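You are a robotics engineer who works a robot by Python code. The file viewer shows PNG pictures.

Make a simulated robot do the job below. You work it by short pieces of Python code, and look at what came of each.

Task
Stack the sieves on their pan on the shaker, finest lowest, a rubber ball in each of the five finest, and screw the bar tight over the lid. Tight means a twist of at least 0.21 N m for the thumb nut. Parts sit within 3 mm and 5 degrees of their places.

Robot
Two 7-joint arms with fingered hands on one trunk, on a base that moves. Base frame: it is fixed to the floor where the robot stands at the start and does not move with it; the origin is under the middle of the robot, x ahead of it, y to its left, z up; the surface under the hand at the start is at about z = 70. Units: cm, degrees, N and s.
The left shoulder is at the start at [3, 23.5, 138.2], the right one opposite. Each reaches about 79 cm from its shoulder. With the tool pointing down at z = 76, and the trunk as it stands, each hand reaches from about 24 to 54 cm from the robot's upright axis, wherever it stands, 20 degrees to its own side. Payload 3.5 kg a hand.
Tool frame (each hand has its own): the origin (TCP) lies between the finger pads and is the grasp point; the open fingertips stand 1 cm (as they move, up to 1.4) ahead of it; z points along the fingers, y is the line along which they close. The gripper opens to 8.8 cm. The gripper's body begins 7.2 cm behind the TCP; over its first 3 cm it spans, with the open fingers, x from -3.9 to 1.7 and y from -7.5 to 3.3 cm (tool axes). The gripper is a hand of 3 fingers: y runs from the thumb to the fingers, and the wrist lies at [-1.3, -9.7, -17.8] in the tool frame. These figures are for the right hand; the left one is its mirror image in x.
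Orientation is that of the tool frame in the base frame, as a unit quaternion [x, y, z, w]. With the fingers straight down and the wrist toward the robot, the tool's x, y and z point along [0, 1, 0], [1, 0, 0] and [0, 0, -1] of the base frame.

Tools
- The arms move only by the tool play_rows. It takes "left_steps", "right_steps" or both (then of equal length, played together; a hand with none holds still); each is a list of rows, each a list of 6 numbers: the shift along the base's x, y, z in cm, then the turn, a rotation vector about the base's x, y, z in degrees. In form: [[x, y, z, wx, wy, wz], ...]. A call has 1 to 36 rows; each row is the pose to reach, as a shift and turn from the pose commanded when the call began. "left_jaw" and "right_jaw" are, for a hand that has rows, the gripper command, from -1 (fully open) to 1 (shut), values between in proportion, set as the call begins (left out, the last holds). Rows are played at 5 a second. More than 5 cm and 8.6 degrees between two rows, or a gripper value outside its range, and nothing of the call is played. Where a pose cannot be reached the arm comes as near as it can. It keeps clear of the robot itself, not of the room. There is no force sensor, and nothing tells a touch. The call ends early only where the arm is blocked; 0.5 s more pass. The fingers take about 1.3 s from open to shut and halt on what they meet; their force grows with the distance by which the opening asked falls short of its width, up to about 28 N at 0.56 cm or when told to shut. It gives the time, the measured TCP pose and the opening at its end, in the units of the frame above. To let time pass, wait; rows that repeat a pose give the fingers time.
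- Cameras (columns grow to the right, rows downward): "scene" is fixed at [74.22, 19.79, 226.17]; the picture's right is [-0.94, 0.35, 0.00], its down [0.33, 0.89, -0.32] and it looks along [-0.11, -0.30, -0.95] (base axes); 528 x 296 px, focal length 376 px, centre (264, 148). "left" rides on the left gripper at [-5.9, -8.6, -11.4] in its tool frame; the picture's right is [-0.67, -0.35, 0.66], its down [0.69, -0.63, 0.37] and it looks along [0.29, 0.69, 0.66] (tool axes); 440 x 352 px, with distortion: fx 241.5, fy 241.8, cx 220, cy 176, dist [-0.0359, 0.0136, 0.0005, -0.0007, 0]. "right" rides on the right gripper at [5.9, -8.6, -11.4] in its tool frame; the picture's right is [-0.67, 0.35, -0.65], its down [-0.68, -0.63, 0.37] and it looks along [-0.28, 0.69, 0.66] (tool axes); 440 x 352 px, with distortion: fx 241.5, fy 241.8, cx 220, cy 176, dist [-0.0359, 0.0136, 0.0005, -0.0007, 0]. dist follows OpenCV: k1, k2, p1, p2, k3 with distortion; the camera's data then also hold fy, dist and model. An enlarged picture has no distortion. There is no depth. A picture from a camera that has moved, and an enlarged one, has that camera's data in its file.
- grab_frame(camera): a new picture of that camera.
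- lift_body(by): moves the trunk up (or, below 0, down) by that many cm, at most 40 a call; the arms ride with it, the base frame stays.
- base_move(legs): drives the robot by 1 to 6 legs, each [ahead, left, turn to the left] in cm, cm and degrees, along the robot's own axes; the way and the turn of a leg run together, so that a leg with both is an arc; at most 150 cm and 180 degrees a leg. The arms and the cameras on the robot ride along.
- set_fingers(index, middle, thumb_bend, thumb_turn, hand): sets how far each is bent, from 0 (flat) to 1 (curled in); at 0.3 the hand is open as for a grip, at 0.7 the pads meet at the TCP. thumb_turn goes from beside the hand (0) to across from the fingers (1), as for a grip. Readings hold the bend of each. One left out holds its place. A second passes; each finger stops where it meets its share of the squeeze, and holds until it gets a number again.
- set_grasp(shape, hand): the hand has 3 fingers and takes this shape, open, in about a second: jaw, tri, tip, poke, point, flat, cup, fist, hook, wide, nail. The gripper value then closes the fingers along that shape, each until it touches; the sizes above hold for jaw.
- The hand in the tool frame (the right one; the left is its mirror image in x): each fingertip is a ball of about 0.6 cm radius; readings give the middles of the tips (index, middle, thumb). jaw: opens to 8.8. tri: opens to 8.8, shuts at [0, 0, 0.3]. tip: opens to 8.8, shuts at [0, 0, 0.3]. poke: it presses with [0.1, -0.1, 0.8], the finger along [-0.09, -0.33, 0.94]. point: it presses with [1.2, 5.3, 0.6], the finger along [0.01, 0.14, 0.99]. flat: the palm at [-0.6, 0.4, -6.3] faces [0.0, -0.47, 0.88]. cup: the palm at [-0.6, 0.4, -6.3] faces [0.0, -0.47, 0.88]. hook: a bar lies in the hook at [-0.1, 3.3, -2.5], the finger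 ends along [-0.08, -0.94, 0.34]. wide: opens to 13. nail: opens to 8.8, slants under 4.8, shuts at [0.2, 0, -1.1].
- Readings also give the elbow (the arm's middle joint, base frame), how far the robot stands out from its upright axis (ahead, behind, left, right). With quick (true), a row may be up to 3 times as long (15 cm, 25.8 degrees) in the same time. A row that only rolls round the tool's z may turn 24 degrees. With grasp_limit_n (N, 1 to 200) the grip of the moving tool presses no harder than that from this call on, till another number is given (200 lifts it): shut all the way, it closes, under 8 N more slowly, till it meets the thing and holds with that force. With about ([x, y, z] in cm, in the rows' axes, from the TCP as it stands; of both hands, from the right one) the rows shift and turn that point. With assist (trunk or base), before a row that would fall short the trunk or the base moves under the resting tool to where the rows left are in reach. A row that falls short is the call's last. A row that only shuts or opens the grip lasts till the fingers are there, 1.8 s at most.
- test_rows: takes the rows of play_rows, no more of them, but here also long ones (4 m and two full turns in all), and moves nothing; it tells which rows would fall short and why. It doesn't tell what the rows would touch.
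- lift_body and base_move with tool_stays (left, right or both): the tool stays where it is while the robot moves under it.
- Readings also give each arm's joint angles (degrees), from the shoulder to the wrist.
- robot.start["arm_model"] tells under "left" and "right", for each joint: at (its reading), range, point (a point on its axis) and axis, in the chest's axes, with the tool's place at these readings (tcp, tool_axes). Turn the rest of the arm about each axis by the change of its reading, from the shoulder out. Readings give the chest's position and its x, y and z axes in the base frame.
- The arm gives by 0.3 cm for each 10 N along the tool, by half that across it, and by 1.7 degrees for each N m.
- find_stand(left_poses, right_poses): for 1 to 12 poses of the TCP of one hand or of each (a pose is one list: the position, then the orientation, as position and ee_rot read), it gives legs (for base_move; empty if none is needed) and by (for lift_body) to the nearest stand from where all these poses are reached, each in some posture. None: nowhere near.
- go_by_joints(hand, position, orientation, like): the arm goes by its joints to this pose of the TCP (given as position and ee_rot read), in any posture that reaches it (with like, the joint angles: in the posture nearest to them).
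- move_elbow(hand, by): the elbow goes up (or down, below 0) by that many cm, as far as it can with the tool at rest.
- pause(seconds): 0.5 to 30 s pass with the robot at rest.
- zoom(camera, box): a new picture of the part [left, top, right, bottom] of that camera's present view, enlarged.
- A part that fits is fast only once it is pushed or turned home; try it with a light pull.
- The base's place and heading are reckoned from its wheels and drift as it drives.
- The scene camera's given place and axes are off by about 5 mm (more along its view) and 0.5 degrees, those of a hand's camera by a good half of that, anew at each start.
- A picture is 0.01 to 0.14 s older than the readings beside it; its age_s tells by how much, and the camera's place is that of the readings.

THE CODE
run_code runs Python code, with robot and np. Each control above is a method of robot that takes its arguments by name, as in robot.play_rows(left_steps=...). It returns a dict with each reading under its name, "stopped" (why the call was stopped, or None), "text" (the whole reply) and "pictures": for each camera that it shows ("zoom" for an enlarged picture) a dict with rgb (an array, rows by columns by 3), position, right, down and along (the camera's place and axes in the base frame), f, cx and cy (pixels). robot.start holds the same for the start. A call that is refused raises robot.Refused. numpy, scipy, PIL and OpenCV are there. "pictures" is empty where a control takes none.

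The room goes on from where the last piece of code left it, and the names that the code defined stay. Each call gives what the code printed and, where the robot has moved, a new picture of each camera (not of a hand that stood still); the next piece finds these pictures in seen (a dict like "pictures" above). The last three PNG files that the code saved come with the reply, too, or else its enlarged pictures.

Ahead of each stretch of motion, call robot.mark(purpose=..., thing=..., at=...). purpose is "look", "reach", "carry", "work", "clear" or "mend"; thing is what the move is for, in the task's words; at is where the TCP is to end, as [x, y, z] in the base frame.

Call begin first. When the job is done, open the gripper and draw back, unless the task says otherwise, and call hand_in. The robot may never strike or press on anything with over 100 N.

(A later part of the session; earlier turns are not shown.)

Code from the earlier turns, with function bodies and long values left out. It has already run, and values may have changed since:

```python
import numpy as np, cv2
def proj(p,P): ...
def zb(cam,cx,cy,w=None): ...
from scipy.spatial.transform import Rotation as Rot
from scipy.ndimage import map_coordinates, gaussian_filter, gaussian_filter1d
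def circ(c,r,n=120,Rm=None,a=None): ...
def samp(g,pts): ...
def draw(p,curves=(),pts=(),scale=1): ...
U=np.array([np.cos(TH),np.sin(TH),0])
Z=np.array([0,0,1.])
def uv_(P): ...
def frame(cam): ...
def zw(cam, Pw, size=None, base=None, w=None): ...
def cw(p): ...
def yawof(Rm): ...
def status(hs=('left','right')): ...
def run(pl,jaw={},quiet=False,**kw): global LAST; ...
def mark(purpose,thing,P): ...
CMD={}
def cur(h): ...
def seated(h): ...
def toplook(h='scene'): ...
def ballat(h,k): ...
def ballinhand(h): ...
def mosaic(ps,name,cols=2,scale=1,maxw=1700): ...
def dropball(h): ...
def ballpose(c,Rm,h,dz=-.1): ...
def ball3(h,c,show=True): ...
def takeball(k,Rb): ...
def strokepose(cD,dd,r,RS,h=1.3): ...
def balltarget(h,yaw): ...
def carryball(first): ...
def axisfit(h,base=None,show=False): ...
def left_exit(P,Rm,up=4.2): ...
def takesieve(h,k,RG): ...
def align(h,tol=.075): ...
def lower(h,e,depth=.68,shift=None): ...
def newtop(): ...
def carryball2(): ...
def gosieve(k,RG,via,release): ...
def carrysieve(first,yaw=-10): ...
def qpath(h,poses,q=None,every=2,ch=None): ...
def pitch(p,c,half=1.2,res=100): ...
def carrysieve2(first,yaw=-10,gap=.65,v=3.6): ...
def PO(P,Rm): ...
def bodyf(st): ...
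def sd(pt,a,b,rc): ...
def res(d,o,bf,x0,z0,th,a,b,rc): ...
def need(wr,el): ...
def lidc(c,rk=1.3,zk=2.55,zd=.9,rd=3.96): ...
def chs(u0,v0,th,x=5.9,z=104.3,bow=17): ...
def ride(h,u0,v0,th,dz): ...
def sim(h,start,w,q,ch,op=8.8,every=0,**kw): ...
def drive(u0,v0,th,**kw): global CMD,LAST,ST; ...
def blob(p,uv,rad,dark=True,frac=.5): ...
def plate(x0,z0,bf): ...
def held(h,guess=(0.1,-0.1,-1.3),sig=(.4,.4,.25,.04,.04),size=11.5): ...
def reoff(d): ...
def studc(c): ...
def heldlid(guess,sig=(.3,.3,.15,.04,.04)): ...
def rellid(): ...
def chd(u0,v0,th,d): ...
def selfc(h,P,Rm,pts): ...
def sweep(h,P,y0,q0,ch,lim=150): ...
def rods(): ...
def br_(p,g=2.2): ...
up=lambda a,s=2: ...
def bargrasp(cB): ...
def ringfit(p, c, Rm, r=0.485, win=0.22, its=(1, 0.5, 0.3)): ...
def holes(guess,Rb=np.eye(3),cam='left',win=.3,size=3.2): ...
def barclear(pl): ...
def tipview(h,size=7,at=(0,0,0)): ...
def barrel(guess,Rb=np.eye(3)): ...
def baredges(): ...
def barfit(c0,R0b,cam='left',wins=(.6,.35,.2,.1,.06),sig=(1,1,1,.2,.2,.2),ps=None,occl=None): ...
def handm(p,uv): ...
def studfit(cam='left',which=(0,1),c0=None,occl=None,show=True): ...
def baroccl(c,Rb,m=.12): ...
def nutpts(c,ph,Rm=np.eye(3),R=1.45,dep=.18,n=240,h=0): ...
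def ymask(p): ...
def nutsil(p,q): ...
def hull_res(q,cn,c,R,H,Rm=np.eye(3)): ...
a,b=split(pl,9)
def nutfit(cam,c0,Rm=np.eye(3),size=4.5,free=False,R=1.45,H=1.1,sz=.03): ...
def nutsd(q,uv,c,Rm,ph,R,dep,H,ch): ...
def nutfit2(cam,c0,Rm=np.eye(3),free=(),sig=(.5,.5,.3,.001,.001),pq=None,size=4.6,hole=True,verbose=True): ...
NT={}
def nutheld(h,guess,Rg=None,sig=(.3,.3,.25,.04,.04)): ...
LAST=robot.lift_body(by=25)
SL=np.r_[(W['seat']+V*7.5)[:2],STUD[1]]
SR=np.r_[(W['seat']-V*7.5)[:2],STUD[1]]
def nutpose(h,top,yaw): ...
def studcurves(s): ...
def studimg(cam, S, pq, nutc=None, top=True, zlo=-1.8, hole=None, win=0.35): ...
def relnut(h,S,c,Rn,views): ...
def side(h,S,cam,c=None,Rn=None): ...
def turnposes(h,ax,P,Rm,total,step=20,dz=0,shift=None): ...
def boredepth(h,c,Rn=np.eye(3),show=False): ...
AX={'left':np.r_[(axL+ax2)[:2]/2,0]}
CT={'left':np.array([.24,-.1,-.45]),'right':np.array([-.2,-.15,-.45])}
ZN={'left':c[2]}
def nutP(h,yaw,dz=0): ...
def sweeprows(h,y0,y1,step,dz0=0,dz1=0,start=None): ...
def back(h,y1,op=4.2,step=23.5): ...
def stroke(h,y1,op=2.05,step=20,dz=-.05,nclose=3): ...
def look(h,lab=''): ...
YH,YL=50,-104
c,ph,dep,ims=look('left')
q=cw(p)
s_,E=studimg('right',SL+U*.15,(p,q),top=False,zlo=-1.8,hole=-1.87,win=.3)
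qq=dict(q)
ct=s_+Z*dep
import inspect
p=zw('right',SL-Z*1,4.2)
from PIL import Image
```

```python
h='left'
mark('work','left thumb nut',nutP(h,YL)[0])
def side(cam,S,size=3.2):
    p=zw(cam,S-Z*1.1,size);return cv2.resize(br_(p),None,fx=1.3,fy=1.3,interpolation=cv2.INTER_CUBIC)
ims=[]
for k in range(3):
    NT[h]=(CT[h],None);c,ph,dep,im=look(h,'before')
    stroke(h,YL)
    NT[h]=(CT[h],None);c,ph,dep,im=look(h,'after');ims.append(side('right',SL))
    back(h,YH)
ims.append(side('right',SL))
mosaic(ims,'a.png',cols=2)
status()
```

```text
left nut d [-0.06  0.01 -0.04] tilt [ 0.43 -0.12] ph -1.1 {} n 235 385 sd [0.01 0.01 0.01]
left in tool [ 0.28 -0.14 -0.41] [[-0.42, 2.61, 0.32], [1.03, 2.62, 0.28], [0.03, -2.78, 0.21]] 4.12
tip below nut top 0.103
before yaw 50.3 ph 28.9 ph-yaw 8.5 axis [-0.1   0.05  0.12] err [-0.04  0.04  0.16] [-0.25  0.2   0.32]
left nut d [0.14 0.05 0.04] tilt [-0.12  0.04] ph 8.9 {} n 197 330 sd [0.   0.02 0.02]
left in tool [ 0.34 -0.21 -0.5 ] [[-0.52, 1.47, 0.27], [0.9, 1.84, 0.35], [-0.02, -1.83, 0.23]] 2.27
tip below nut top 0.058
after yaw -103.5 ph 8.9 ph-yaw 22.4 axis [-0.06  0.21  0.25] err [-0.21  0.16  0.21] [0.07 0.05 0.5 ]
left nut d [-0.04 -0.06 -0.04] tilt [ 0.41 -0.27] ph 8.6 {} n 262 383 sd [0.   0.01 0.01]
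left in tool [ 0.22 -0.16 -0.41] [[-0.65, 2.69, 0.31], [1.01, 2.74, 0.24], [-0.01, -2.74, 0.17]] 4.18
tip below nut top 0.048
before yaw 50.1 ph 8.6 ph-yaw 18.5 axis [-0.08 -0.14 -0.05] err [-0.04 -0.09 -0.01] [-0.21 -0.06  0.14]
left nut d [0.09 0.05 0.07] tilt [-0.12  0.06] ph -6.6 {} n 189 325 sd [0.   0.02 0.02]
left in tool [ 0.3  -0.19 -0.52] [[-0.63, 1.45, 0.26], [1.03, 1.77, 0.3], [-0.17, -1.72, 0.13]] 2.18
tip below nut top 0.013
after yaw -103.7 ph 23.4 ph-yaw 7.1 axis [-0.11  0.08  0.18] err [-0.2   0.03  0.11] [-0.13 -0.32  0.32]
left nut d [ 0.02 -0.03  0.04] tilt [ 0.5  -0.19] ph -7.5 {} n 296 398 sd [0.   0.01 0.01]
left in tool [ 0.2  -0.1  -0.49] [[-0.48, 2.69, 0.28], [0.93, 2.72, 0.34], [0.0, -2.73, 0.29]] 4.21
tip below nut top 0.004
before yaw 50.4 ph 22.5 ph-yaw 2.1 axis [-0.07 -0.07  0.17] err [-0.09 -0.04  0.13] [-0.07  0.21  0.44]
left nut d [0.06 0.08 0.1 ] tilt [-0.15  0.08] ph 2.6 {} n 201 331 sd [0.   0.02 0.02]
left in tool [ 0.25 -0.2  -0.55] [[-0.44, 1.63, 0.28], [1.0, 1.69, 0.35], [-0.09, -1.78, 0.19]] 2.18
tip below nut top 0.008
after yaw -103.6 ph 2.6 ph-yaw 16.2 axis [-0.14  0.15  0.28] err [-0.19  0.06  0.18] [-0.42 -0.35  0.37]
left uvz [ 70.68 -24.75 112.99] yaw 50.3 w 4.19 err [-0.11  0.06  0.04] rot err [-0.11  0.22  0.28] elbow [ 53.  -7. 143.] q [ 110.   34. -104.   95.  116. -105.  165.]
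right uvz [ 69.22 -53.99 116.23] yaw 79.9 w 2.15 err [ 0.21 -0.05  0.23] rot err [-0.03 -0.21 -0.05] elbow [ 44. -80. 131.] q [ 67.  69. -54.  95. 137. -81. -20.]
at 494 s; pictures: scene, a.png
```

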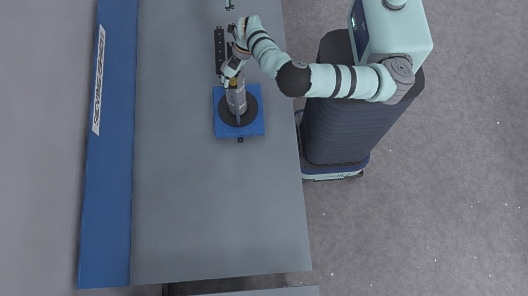

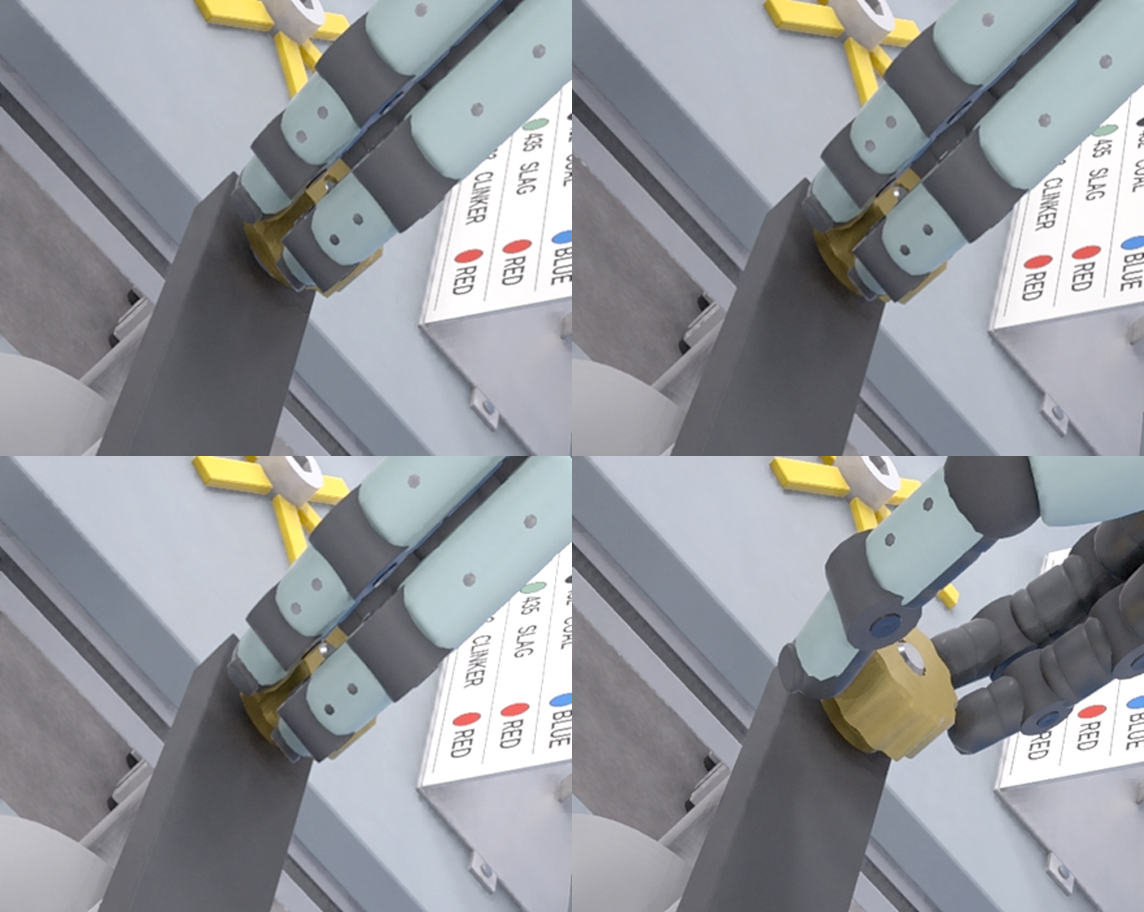

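```python
h='left'
NT[h]=(CT[h],None);c,ph,dep,im=look(h,'now')
p=zw('right',SL-Z*1.0,2.0);q=cw(p)
print(np.r_[uv_(q['position']),q['position'][2]])
cn_,R_,ph_,imf=nutfit2('right',c,np.eye(3),sig=(.25,.25,.25,.002,.002),pq=(p,q))
qq=dict(q);qq['rgb']=br_(p)
b0=np.r_[cn_[:2],0]
a=draw(qq,[circ(cn_-Z*1.6,.9,120,np.eye(3)),circ(cn_-Z*1.9,.9,120,np.eye(3)),circ(cn_,.43,60,np.eye(3))],np.zeros((0,2)),scale=2)
g=np.clip((p['rgb'].astype(float)-10)*2.6,0,255).astype(np.uint8)
mosaic([a,cv2.resize(g,None,fx=2,fy=2,interpolation=cv2.INTER_CUBIC)],'a.png')
mosaic(im+[imf],'b.png',cols=3)
print(cn_,c)
```

```text
left nut d [ 0.02 -0.07  0.02] tilt [ 0.18 -0.37] ph 31.9 {} n 295 398 sd [0.   0.01 0.01]
left in tool [ 0.17 -0.13 -0.47] [[-0.52, 2.66, 0.26], [1.02, 2.72, 0.35], [-0.03, -2.73, 0.2]] 4.19
tip below nut top -0.045
now yaw 50.3 ph 1.9 ph-yaw 11.7 axis [-0.09 -0.01  0.06] err [-0.11  0.06  0.04] [-0.11  0.22  0.28]
[ 61.79 -61.76 127.62]
right nut d [ 0.08 -0.28  0.4 ] tilt [ 0.04 -0.03] ph -1.3 {} n 29 165 sd [0.04 0.06 0.03]
[ 61.6  -42.63 113.86] [ 61.52 -42.35 113.46]
at 494 s; pictures: a.png, b.png
```

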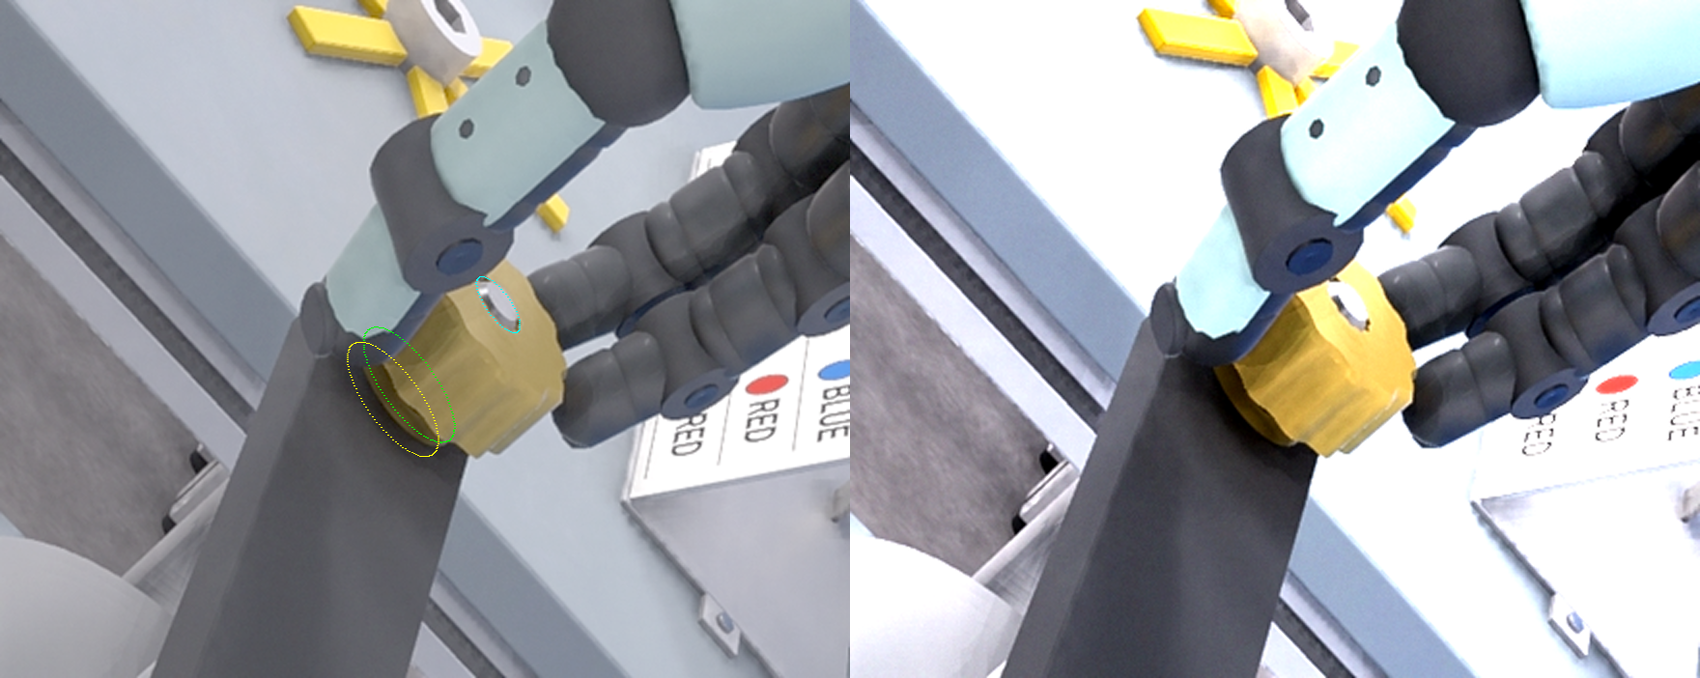

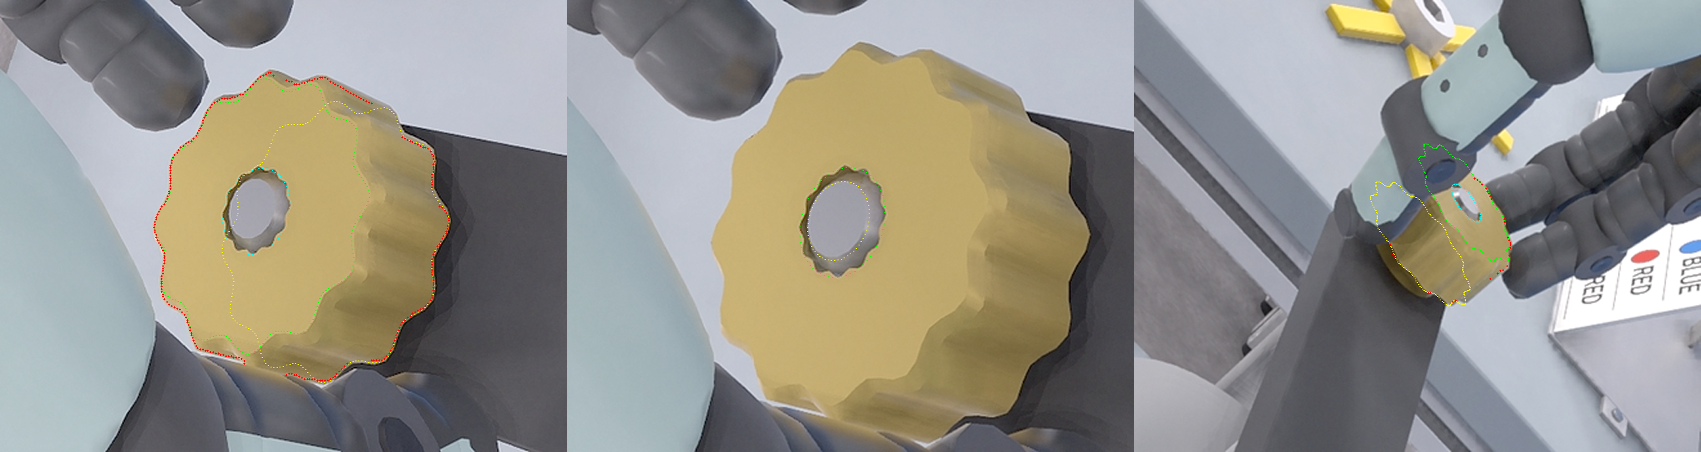

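```python
def endview(cam='right',S=None,size=3.0):
    S=SR if S is None else S
    p=zw(cam,S-Z*1.2,size);return p,cw(p)
def canon(p,q,S,n=360,ext=3.0):
    # resample onto a plane through the stud axis, facing the camera
    d=q['position']-S;d[2]=0;d/=np.linalg.norm(d);a=np.cross(Z,d)
    g=np.linspace(-ext,ext,n);A,B=np.meshgrid(g,-g-1.2)
    Pw=S+A[...,None]*a+B[...,None]*Z;uv=proj(q,Pw.reshape(-1,3)).reshape(n,n,2)-.5
    return cv2.remap(br_(p),uv[...,0].astype(np.float32),uv[...,1].astype(np.float32),cv2.INTER_CUBIC)
REF=canon(*endview(),SR)
def shift(a,b,box,m=30):
    x0,y0,x1,y1=box;ga=cv2.cvtColor(a,cv2.COLOR_RGB2GRAY);gb=cv2.cvtColor(b,cv2.COLOR_RGB2GRAY)
    r=cv2.matchTemplate(gb[max(0,y0-m):y1+m,max(0,x0-m):x1+m],ga[y0:y1,x0:x1],cv2.TM_CCOEFF_NORMED);j,i=np.unravel_index(r.argmax(),r.shape)
    sub=lambda v:(v[0]-v[2])/(2*(v[0]-2*v[1]+v[2])) if len(v)==3 else 0
    return np.array([i+sub(r[j,i-1:i+2])-min(m,x0),j+sub(r[j-1:j+2,i])-min(m,y0)]),r.max()
mosaic([REF],'a.png',scale=2)
```

```text
at 494 s; pictures: a.png
```

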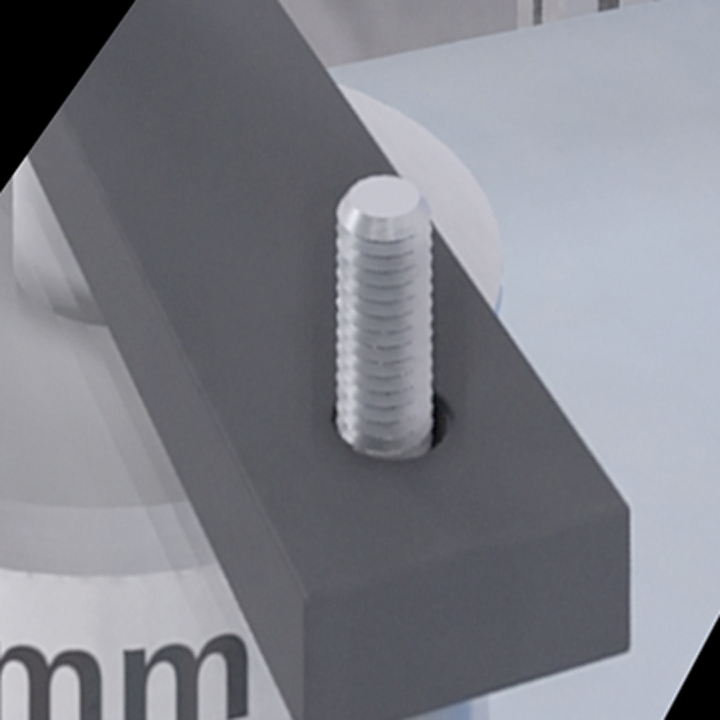

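```python
def rise():
    b=canon(*endview(),SR);s1,c1=shift(REF,b,(160,80,225,125));s2,c2=shift(REF,b,(270,235,328,328));d=(s2-s1)/60
    print('   bar end: side %.3f rise %.3f'%(d[0],-d[1]),round(c1,2),round(c2,2));return -d[1],b
h='left';mark('work','left thumb nut',nutP(h,YL)[0])
ims=[];d0=-.045
for k in range(3):
    stroke(h,YL);rise()
    NT[h]=(CT[h],None);c,ph,dep,im=look(h,'after');ims.append(side('right',SL))
    r_,b=rise()
    if r_>.03 or (d0-dep)<.015: print('contact?');break
    back(h,YH)
    NT[h]=(CT[h],None);c,ph,d0,im=look(h,'open');r_,b=rise()
ims.append(side('right',SL))
mosaic(ims,'a.png',cols=2);mosaic(im+[b],'b.png',cols=3)
status()
```

```text
bar end: side 0.009 rise -0.018 0.98 0.99
left nut d [-0.04  0.19  0.07] tilt [-0.26 -0.03] ph 1.1 {} n 231 353 sd [0.   0.01 0.02]
left in tool [ 0.11 -0.25 -0.52] [[-0.42, 1.6, 0.3], [0.9, 1.64, 0.23], [0.08, -1.91, 0.29]] 2.22
tip below nut top None
after yaw -103.8 ph 1.1 ph-yaw 14.9 axis [-0.07  0.16  0.14] err [-0.03 -0.04  0.07] [-0.35 -0.05  0.18]
   bar end: side 0.009 rise -0.018 0.98 0.99
Traceback (most recent call last):
  File "code222", line 10, in <module>
    if r_>.03 or (d0-dep)<.015: print('contact?');break
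                  ~~^~~~
TypeError: unsupported operand type(s) for -: 'float' and 'NoneType'
at 497 s; pictures: scene, left, 2423_zoom.png, 2426_zoom.png, 2428_zoom.png
```

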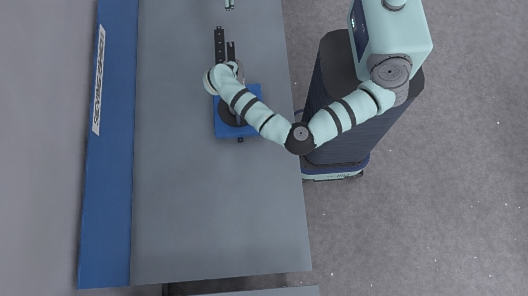

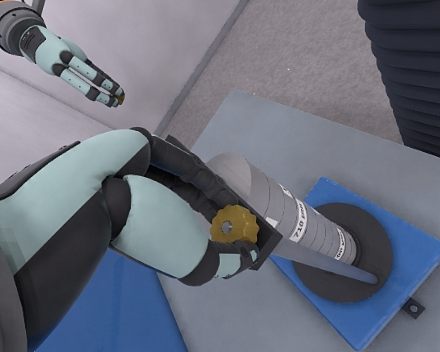

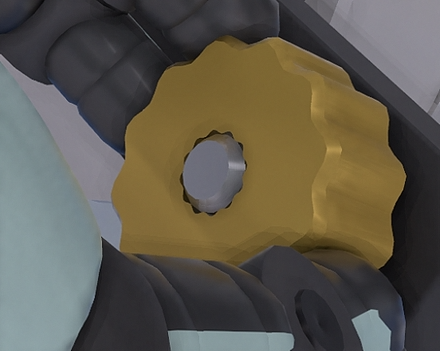

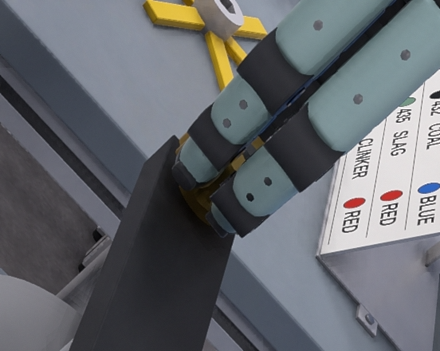

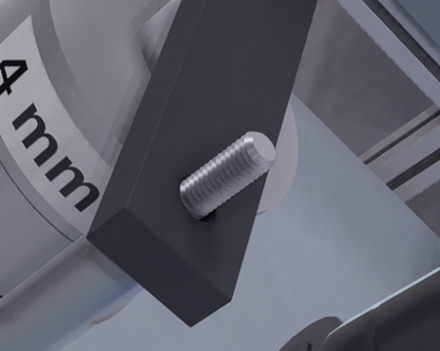

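```python
def boredepth(h,c,Rn=np.eye(3),show=False):
    p=zw(h,c-Z*.1,1.6);q=cw(p);g=p['rgb'].astype(float);sat=gaussian_filter((g[...,0]-g[...,2])/(g.mean(2)+5),1.0)
    d=q['position']-c;dh=np.r_[d[:2],0];dh/=np.linalg.norm(dh);a=np.cross(Z,dh);al=np.radians(np.linspace(-40,40,17))
    best=[]
    lum=gaussian_filter(g.mean(2),.8)
    zs=np.arange(-.45,.6,.004);sc=[]
    for z in zs:   # z = tip above nut top; far edge of the tip's flat face
        dirs=-dh*np.cos(al)[:,None]+a*np.sin(al)[:,None]
        pi=proj(q,c+Z*z+dirs*(.31-.025));po=proj(q,c+Z*z+dirs*(.31+.025))
        sc.append(np.mean((samp(sat,po)-samp(sat,pi))*(samp(sat,pi)<.45)))
    sc=np.array(sc);z=zs[sc.argmax()];dep=-z
    qq=dict(q);qq['rgb']=br_(p);im=draw(qq,[circ(c,.43,60,Rn),circ(c-Z*dep,.31,60,Rn)],np.zeros((0,2)),scale=1.9)
    print('tip below nut top',round(dep,3),'score %.2f'%sc.max());return dep,im
NT[h]=(CT[h],None);c,ph,dep,im=look(h,'after');mosaic(im,'a.png')
```

```text
left nut d [-0.04  0.19  0.07] tilt [-0.25 -0.03] ph 31.1 {} n 231 353 sd [0.   0.01 0.02]
left in tool [ 0.11 -0.25 -0.52] [[-0.42, 1.6, 0.3], [0.9, 1.64, 0.23], [0.08, -1.91, 0.29]] 2.22
tip below nut top -0.098 score 0.78
after yaw -103.8 ph 1.1 ph-yaw 14.9 axis [-0.07  0.16  0.14] err [-0.03 -0.04  0.07] [-0.35 -0.05  0.18]
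at 497 s; pictures: a.png
```

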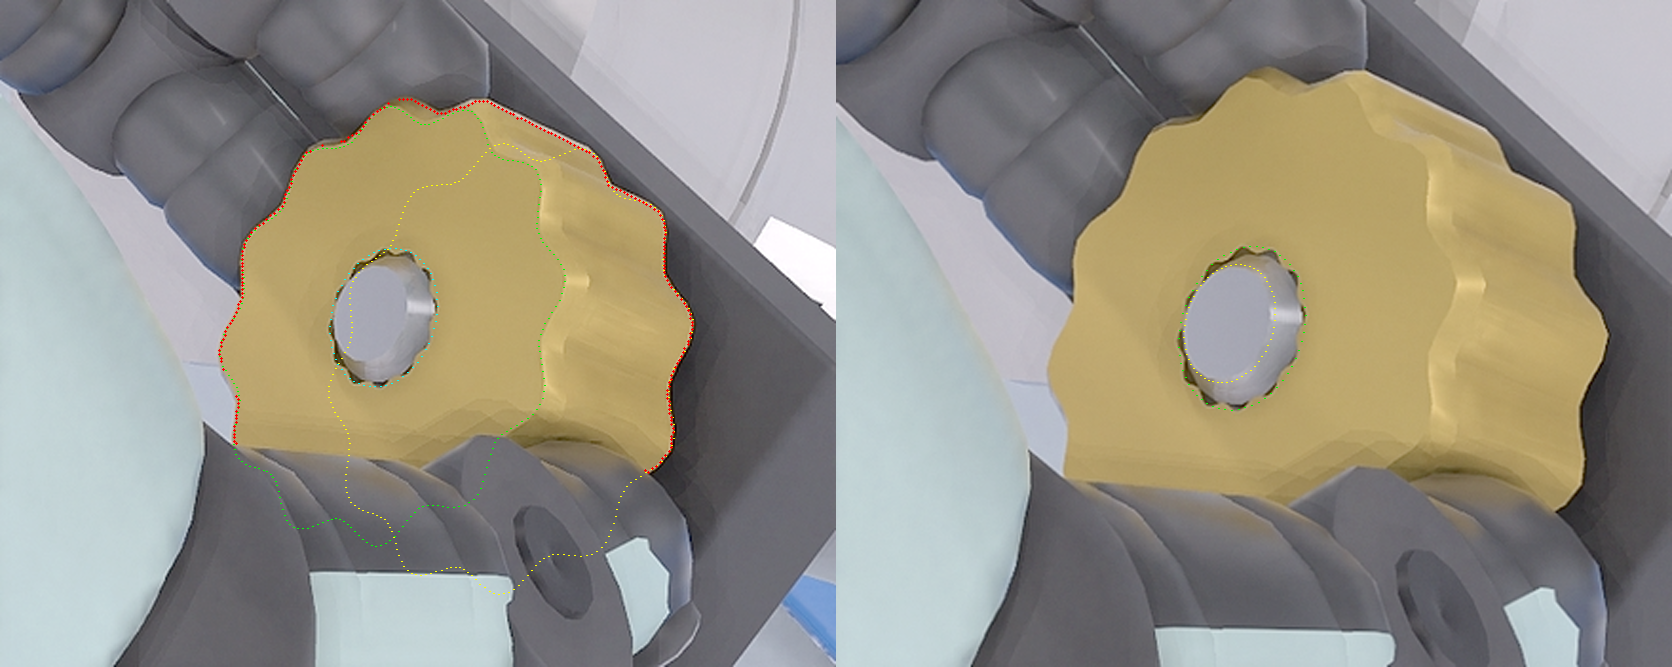

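```python
h='left';mark('work','left thumb nut',nutP(h,YL)[0])
ims=[];d0=dep
for k in range(3):
    back(h,YH)
    NT[h]=(CT[h],None);c,ph,d0,im=look(h,'open');r_,b=rise()
    stroke(h,YL)
    NT[h]=(CT[h],None);c,ph,dep,im=look(h,'after');ims.append(side('right',SL))
    r_,b=rise()
    if r_>.02 or (d0-dep)<.02: print('contact?');break
mosaic(ims,'a.png',cols=2);mosaic(im+[b],'b.png',cols=3)
status()
```

```text
left nut d [ 0.05 -0.06  0.04] tilt [ 0.17 -0.4 ] ph 0.2 {} n 296 397 sd [0.   0.01 0.01]
left in tool [ 0.17 -0.1  -0.49] [[-0.5, 2.73, 0.33], [0.85, 2.62, 0.35], [-0.02, -2.79, 0.3]] 4.0
tip below nut top -0.098 score 0.72
open yaw 50.2 ph 0.2 ph-yaw 10.0 axis [-0.01 -0.08  0.15] err [-0.05 -0.02  0.11] [-0.11  0.31  0.2 ]
   bar end: side 0.020 rise -0.017 0.99 1.0
left nut d [0.09 0.18 0.08] tilt [-0.24  0.07] ph -1.6 {} n 221 349 sd [0.   0.02 0.02]
left in tool [ 0.23 -0.3  -0.53] [[-0.53, 1.54, 0.31], [0.88, 1.66, 0.3], [0.03, -1.92, 0.3]] 2.12
tip below nut top -0.154 score 0.68
after yaw -103.7 ph 28.4 ph-yaw 12.1 axis [-0.03  0.16  0.22] err [-0.12 -0.02  0.14] [-0.13 -0.03  0.32]
   bar end: side 0.015 rise -0.018 0.99 1.0
left nut d [ 0.01 -0.04  0.03] tilt [ 0.42 -0.29] ph -2.0 {} n 301 398 sd [0.   0.01 0.01]
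left in tool [ 0.21 -0.11 -0.48] [[-0.43, 2.79, 0.35], [0.94, 2.78, 0.43], [-0.01, -2.85, 0.18]] 4.12
tip below nut top -0.154 score 0.65
open yaw 50.2 ph 28.0 ph-yaw 7.8 axis [-0.21 -0.03  0.25] err [-0.22  0.    0.22] [0.08 0.17 0.2 ]
   bar end: side 0.012 rise -0.013 1.0 1.0
left nut d [ 0.57  0.17 -0.13] tilt [0.01 0.04] ph 21.3 {} n 63 175 sd [0.02 0.06 0.09]
left in tool [ 0.66 -0.53 -0.33] [[-0.52, 1.2, 0.3], [0.94, 1.49, 0.3], [-1.11, -0.86, 0.01]] 1.71
tip below nut top 0.326 score 0.03
after yaw -103.7 ph 21.3 ph-yaw 5.0 axis [-0.02  0.12  0.16] err [-0.6  -0.05  0.29] [-0.24  0.03  0.3 ]
   bar end: side -0.002 rise -0.010 0.97 1.0
contact?
left uvz [ 69.74 -24.95 113.08] yaw -103.7 w 1.71 err [-0.6  -0.05  0.29] rot err [-0.24  0.03  0.3 ] elbow [ 52.   4. 131.] q [ 80.  48. -70.  81. 144. -81. -38.]
right uvz [ 68.92 -54.05 116.22] yaw 80.0 w 2.15 err [-0.09 -0.03  0.22] rot err [ 0.   -0.31 -0.03] elbow [ 44. -80. 131.] q [ 67.  68. -54.  95. 138. -81. -20.]
at 512 s; pictures: scene, left, a.png, b.png
```

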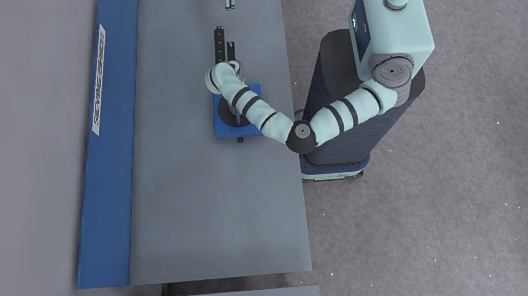

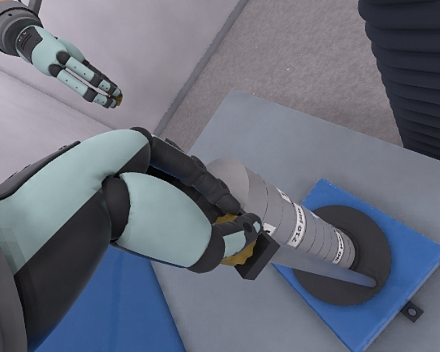

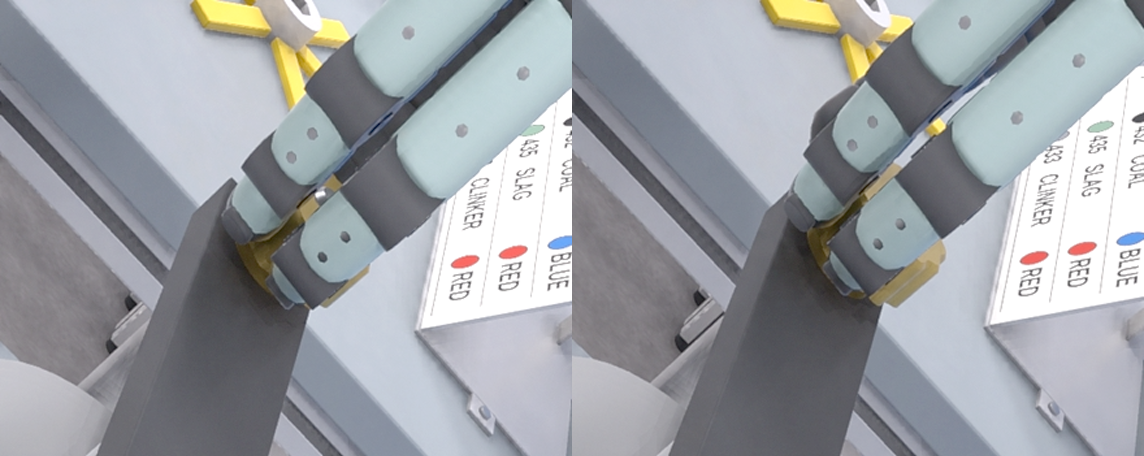

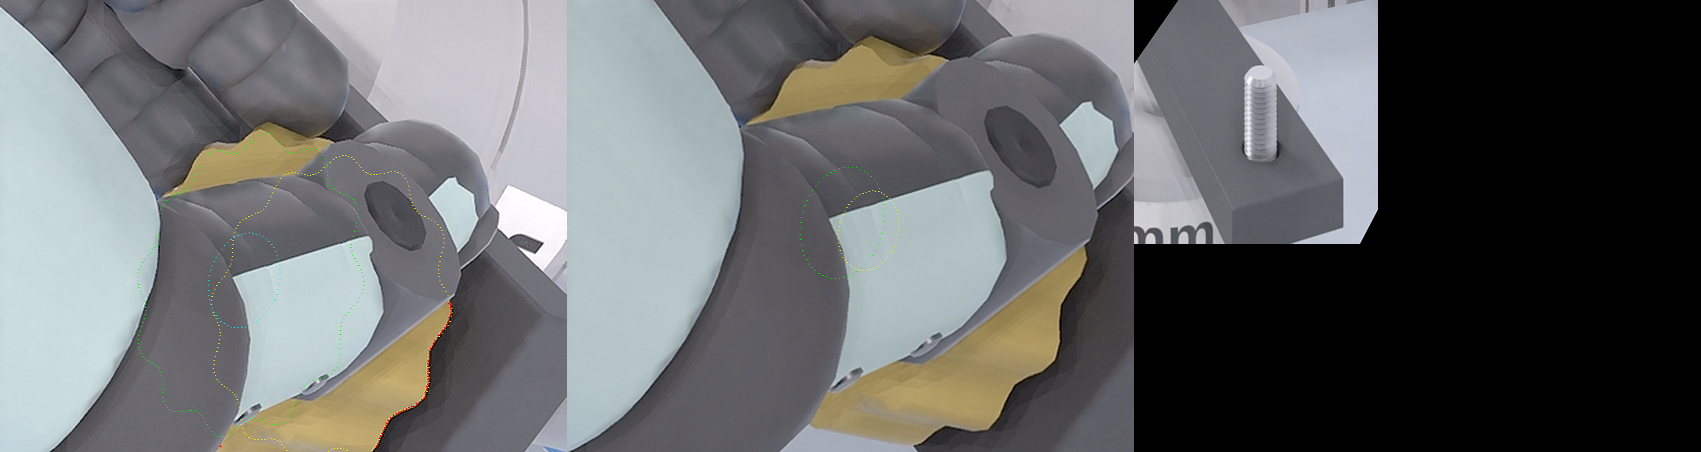

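```python
h='left';print({k:v for k,v in LAST.items() if k.startswith('left')})
mark('work','left thumb nut',CMD[h][0])
run(({h:[CMD[h]]*3},{h:CMD[h]}),jaw={h:1-2*4.2/8.8},quiet=True)
NT[h]=(CT[h],None);c,ph,dep,im=look(h,'open');r_,b=rise()
p=zw('right',SL-Z*1.0,2.0);g=np.clip((p['rgb'].astype(float)-10)*2.6,0,255).astype(np.uint8)
mosaic(im+[cv2.resize(g,None,fx=1.9,fy=1.9,interpolation=cv2.INTER_CUBIC),b],'a.png',cols=2)
status()
```

```text
{'left_position': [60.64, -42.26, 113.01], 'left_ee_rot': [0.968, -0.25, 0.002, 0.002], 'left_width': 1.71, 'left_shape': 'jaw', 'left_bend': [0.65, 0.62, 0.62, 0.95], 'left_fingertips': [[-0.52, 1.2, 0.3], [0.94, 1.49, 0.3], [-1.11, -0.86, 0.01]], 'left_joint angles': [80.0, 47.7, -70.1, 81.0, 144.5, -81.2, -37.5], 'left_elbow': [51.52, -9.7, 131.21], "left joints allow a turn about the tool's z of": [40.0, -190.0]}
left nut d [0.1  0.29 0.15] tilt [-0.46  0.11] ph 22.5 {} n 273 385 sd [0.   0.01 0.01]
left in tool [ 0.19 -0.4  -0.6 ] [[-0.5, 2.7, 0.31], [0.85, 2.67, 0.28], [-0.02, -2.86, 0.22]] 4.25
tip below nut top -0.158 score 0.68
open yaw -103.8 ph 22.5 ph-yaw 6.2 axis [-0.19  0.22  0.2 ] err [-0.3  -0.07  0.05] [-0.1   0.11  0.21]
   bar end: side -0.001 rise -0.031 0.98 0.99
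left uvz [ 70.03 -24.89 112.85] yaw -103.8 w 4.25 err [-0.3  -0.07  0.05] rot err [-0.1   0.11  0.21] elbow [ 52.   4. 131.] q [ 80.  48. -70.  81. 145. -82. -38.]
right uvz [ 68.99 -54.08 116.15] yaw 79.9 w 2.15 err [-0.03 -0.07  0.15] rot err [-0.14  0.07 -0.07] elbow [ 45. -79. 131.] q [ 67.  69. -54.  95. 138. -81. -20.]
at 514 s; pictures: scene, left, a.png
```

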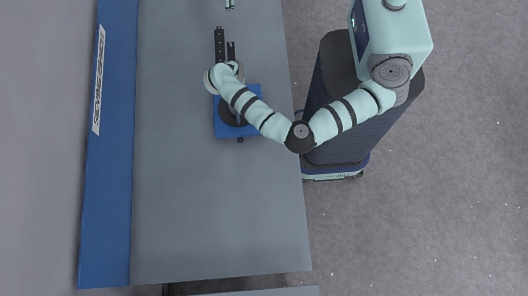

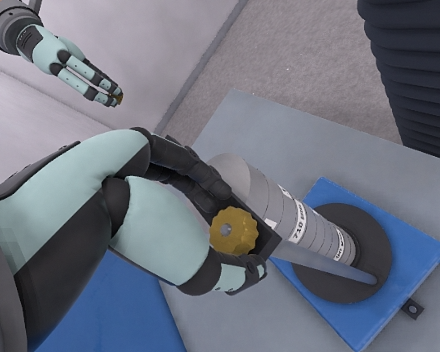

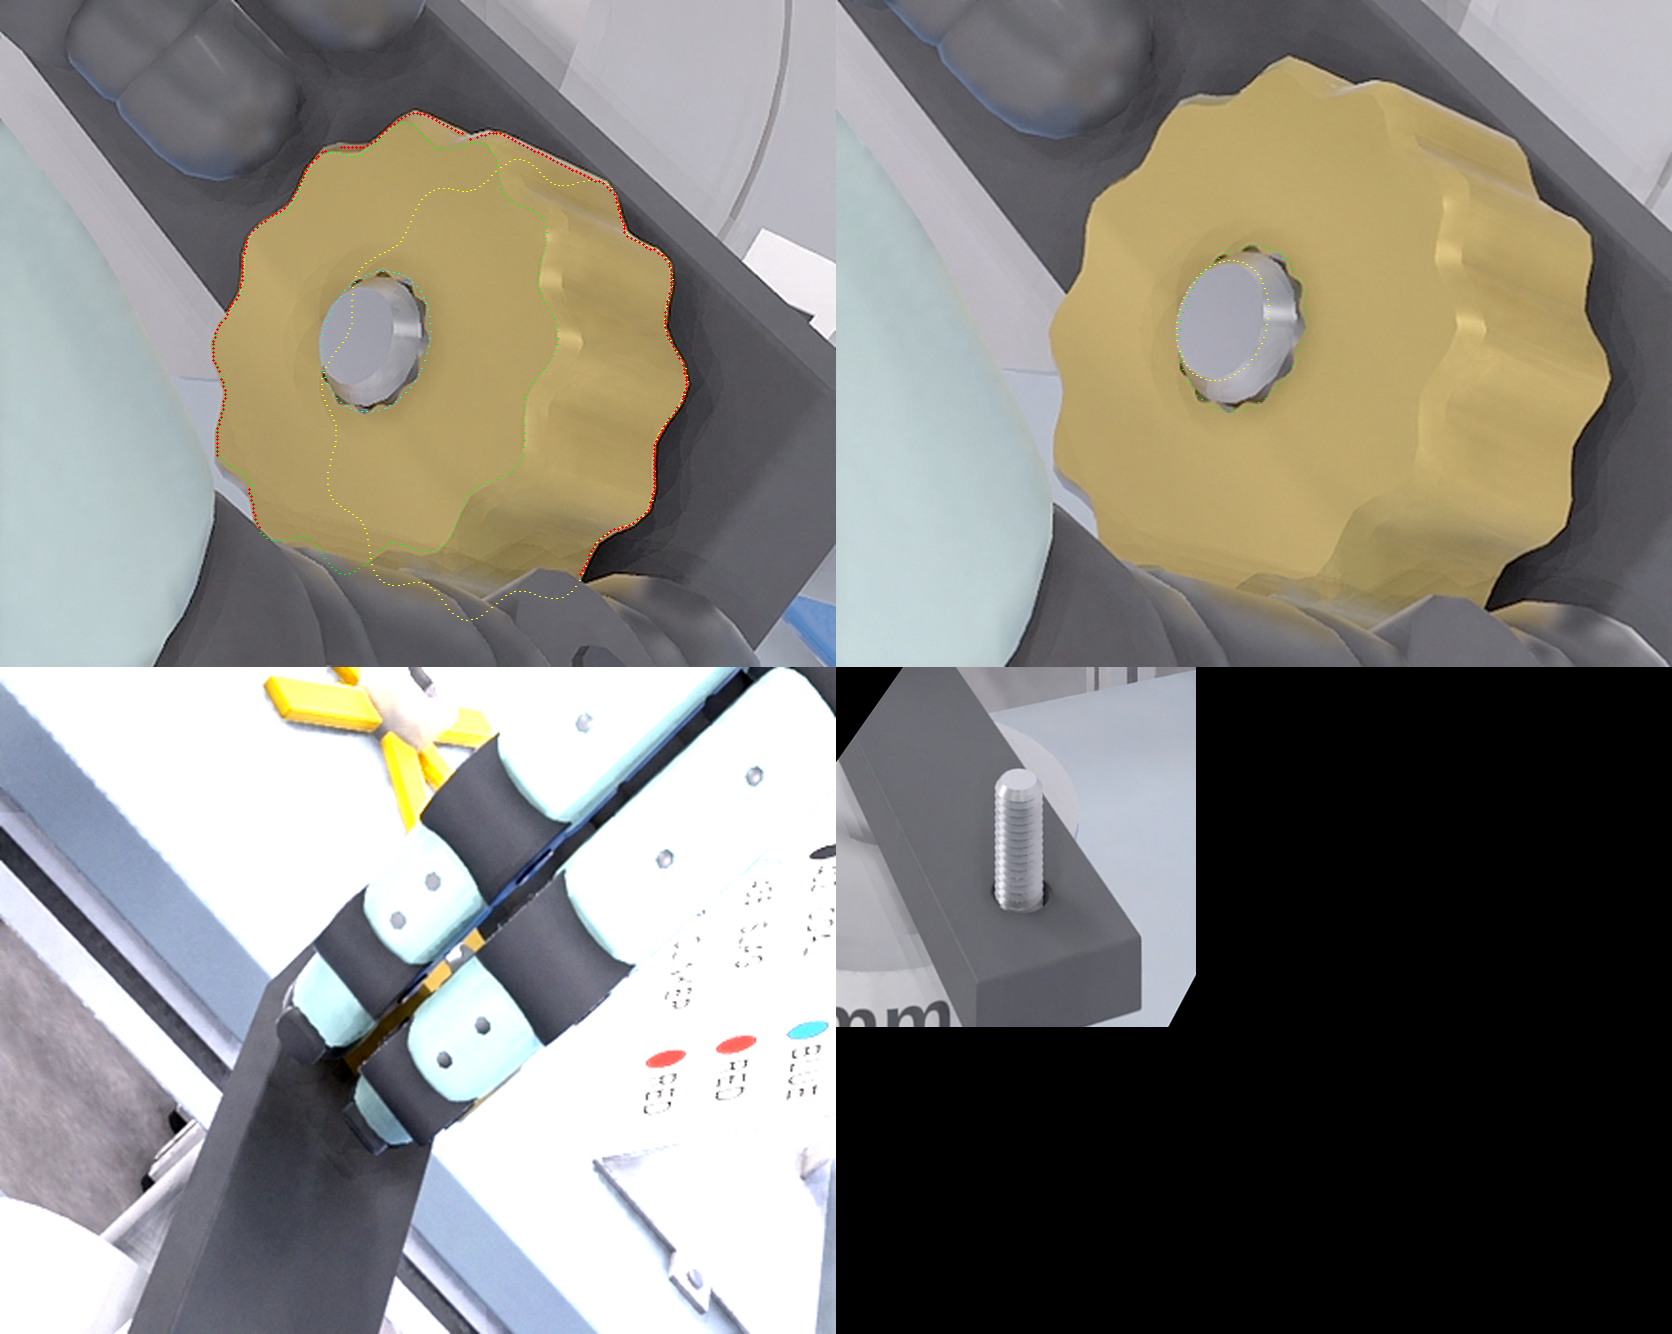

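```python
h='right';c,Rn,ph,im=nutheld(h,NT[h][0]);mosaic([im],'a.png')
print(np.degrees(np.arccos(Rn[2,2])))
```

```text
(cam, S, pq, nutc=None, top=True, zlo=-1.8, hole=None, win=0.35)
right nut d [ 0.29 -0.03 -0.23] tilt [-1.97  0.85] ph 19.1 {} n 74 279 sd [0.03 0.02 0.05]
right in tool [-0.58 -0.1  -0.23] [[0.51, 1.41, 0.31], [-0.94, 1.71, 0.38], [0.1, -1.76, 0.22]] 2.15
2.1442162128676965
at 514 s; pictures: a.png
```

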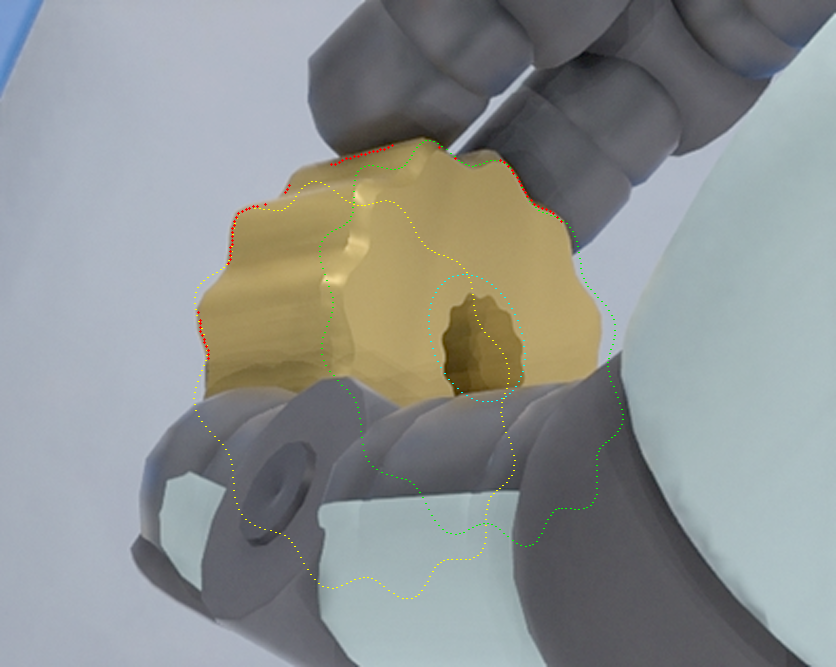

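```python
h='right';P,Rm=cur(h)
p=zw(h,P,4.6);q=cw(p);res=[]
for tx in (-15,0,15):
  for ty in (-15,0,15):
    R0=Rot.from_rotvec(np.radians(Rm@np.array([tx,ty,0.]))).as_matrix()
    c,Rn,ph,im=nutfit2(h,P+Rm@[-.3,-.3,-.4],R0,sig=(.5,.5,.5,.3,.3),pq=(p,q));print(tx,ty,(c-P)@Rm,Rn[:,2]@Rm);res.append(im)
mosaic(res,'a.png',cols=3)
Image.fromarray(br_(p)).resize((880,704)).save('b.png')
p2=zw('left',P,5);Image.fromarray(br_(p2)).resize((880,704)).save('c.png')
```

```text
right nut d [ 0.71  0.64 -1.43] tilt [ -9.17 -18.67] ph -3.5 {} n 123 282 sd [0.03 0.02 0.03]
-15 -15 [-0.67  0.58  1.03] [ 0.57 -0.25 -0.78]
right nut d [ 0.32 -0.12 -0.06] tilt [-9.02 16.84] ph 28.7 {} n 165 282 sd [0.03 0.03 0.05]
-15 0 [-0.64 -0.27 -0.34] [-0.2   0.   -0.98]
right nut d [ 0.32 -0.12 -0.06] tilt [-15.53   3.4 ] ph -1.1 {} n 165 282 sd [0.03 0.03 0.05]
-15 15 [-0.64 -0.27 -0.34] [-0.2   0.   -0.98]
right nut d [ 0.71  0.64 -1.43] tilt [  5.56 -24.86] ph 31.5 {} n 122 282 sd [0.03 0.02 0.03]
0 -15 [-0.67  0.59  1.03] [ 0.57 -0.24 -0.78]
right nut d [ 0.32 -0.12 -0.06] tilt [ 4.47 10.32] ph 27.2 {} n 165 282 sd [0.03 0.03 0.05]
0 0 [-0.64 -0.27 -0.34] [-0.19  0.   -0.98]
right nut d [ 0.32 -0.12 -0.05] tilt [-1.92 -3.18] ph 27.4 {} n 165 282 sd [0.03 0.03 0.05]
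0 15 [-0.64 -0.28 -0.35] [-0.2   0.   -0.98]
right nut d [ 0.33 -0.11 -0.07] tilt [24.07 17.28] ph 25.5 {} n 166 282 sd [0.04 0.03 0.05]
15 -15 [-0.64 -0.26 -0.33] [-0.19  0.01 -0.98]
right nut d [ 0.32 -0.12 -0.05] tilt [18.11  4.03] ph 25.8 {} n 165 282 sd [0.03 0.03 0.05]
15 0 [-0.64 -0.28 -0.35] [-0.19  0.01 -0.98]
right nut d [ 0.31 -0.12 -0.05] tilt [11.84 -9.55] ph 25.8 {} n 165 282 sd [0.03 0.03 0.05]
15 15 [-0.64 -0.28 -0.35] [-0.2   0.   -0.98]
at 514 s; pictures: a.png, b.png, c.png
```

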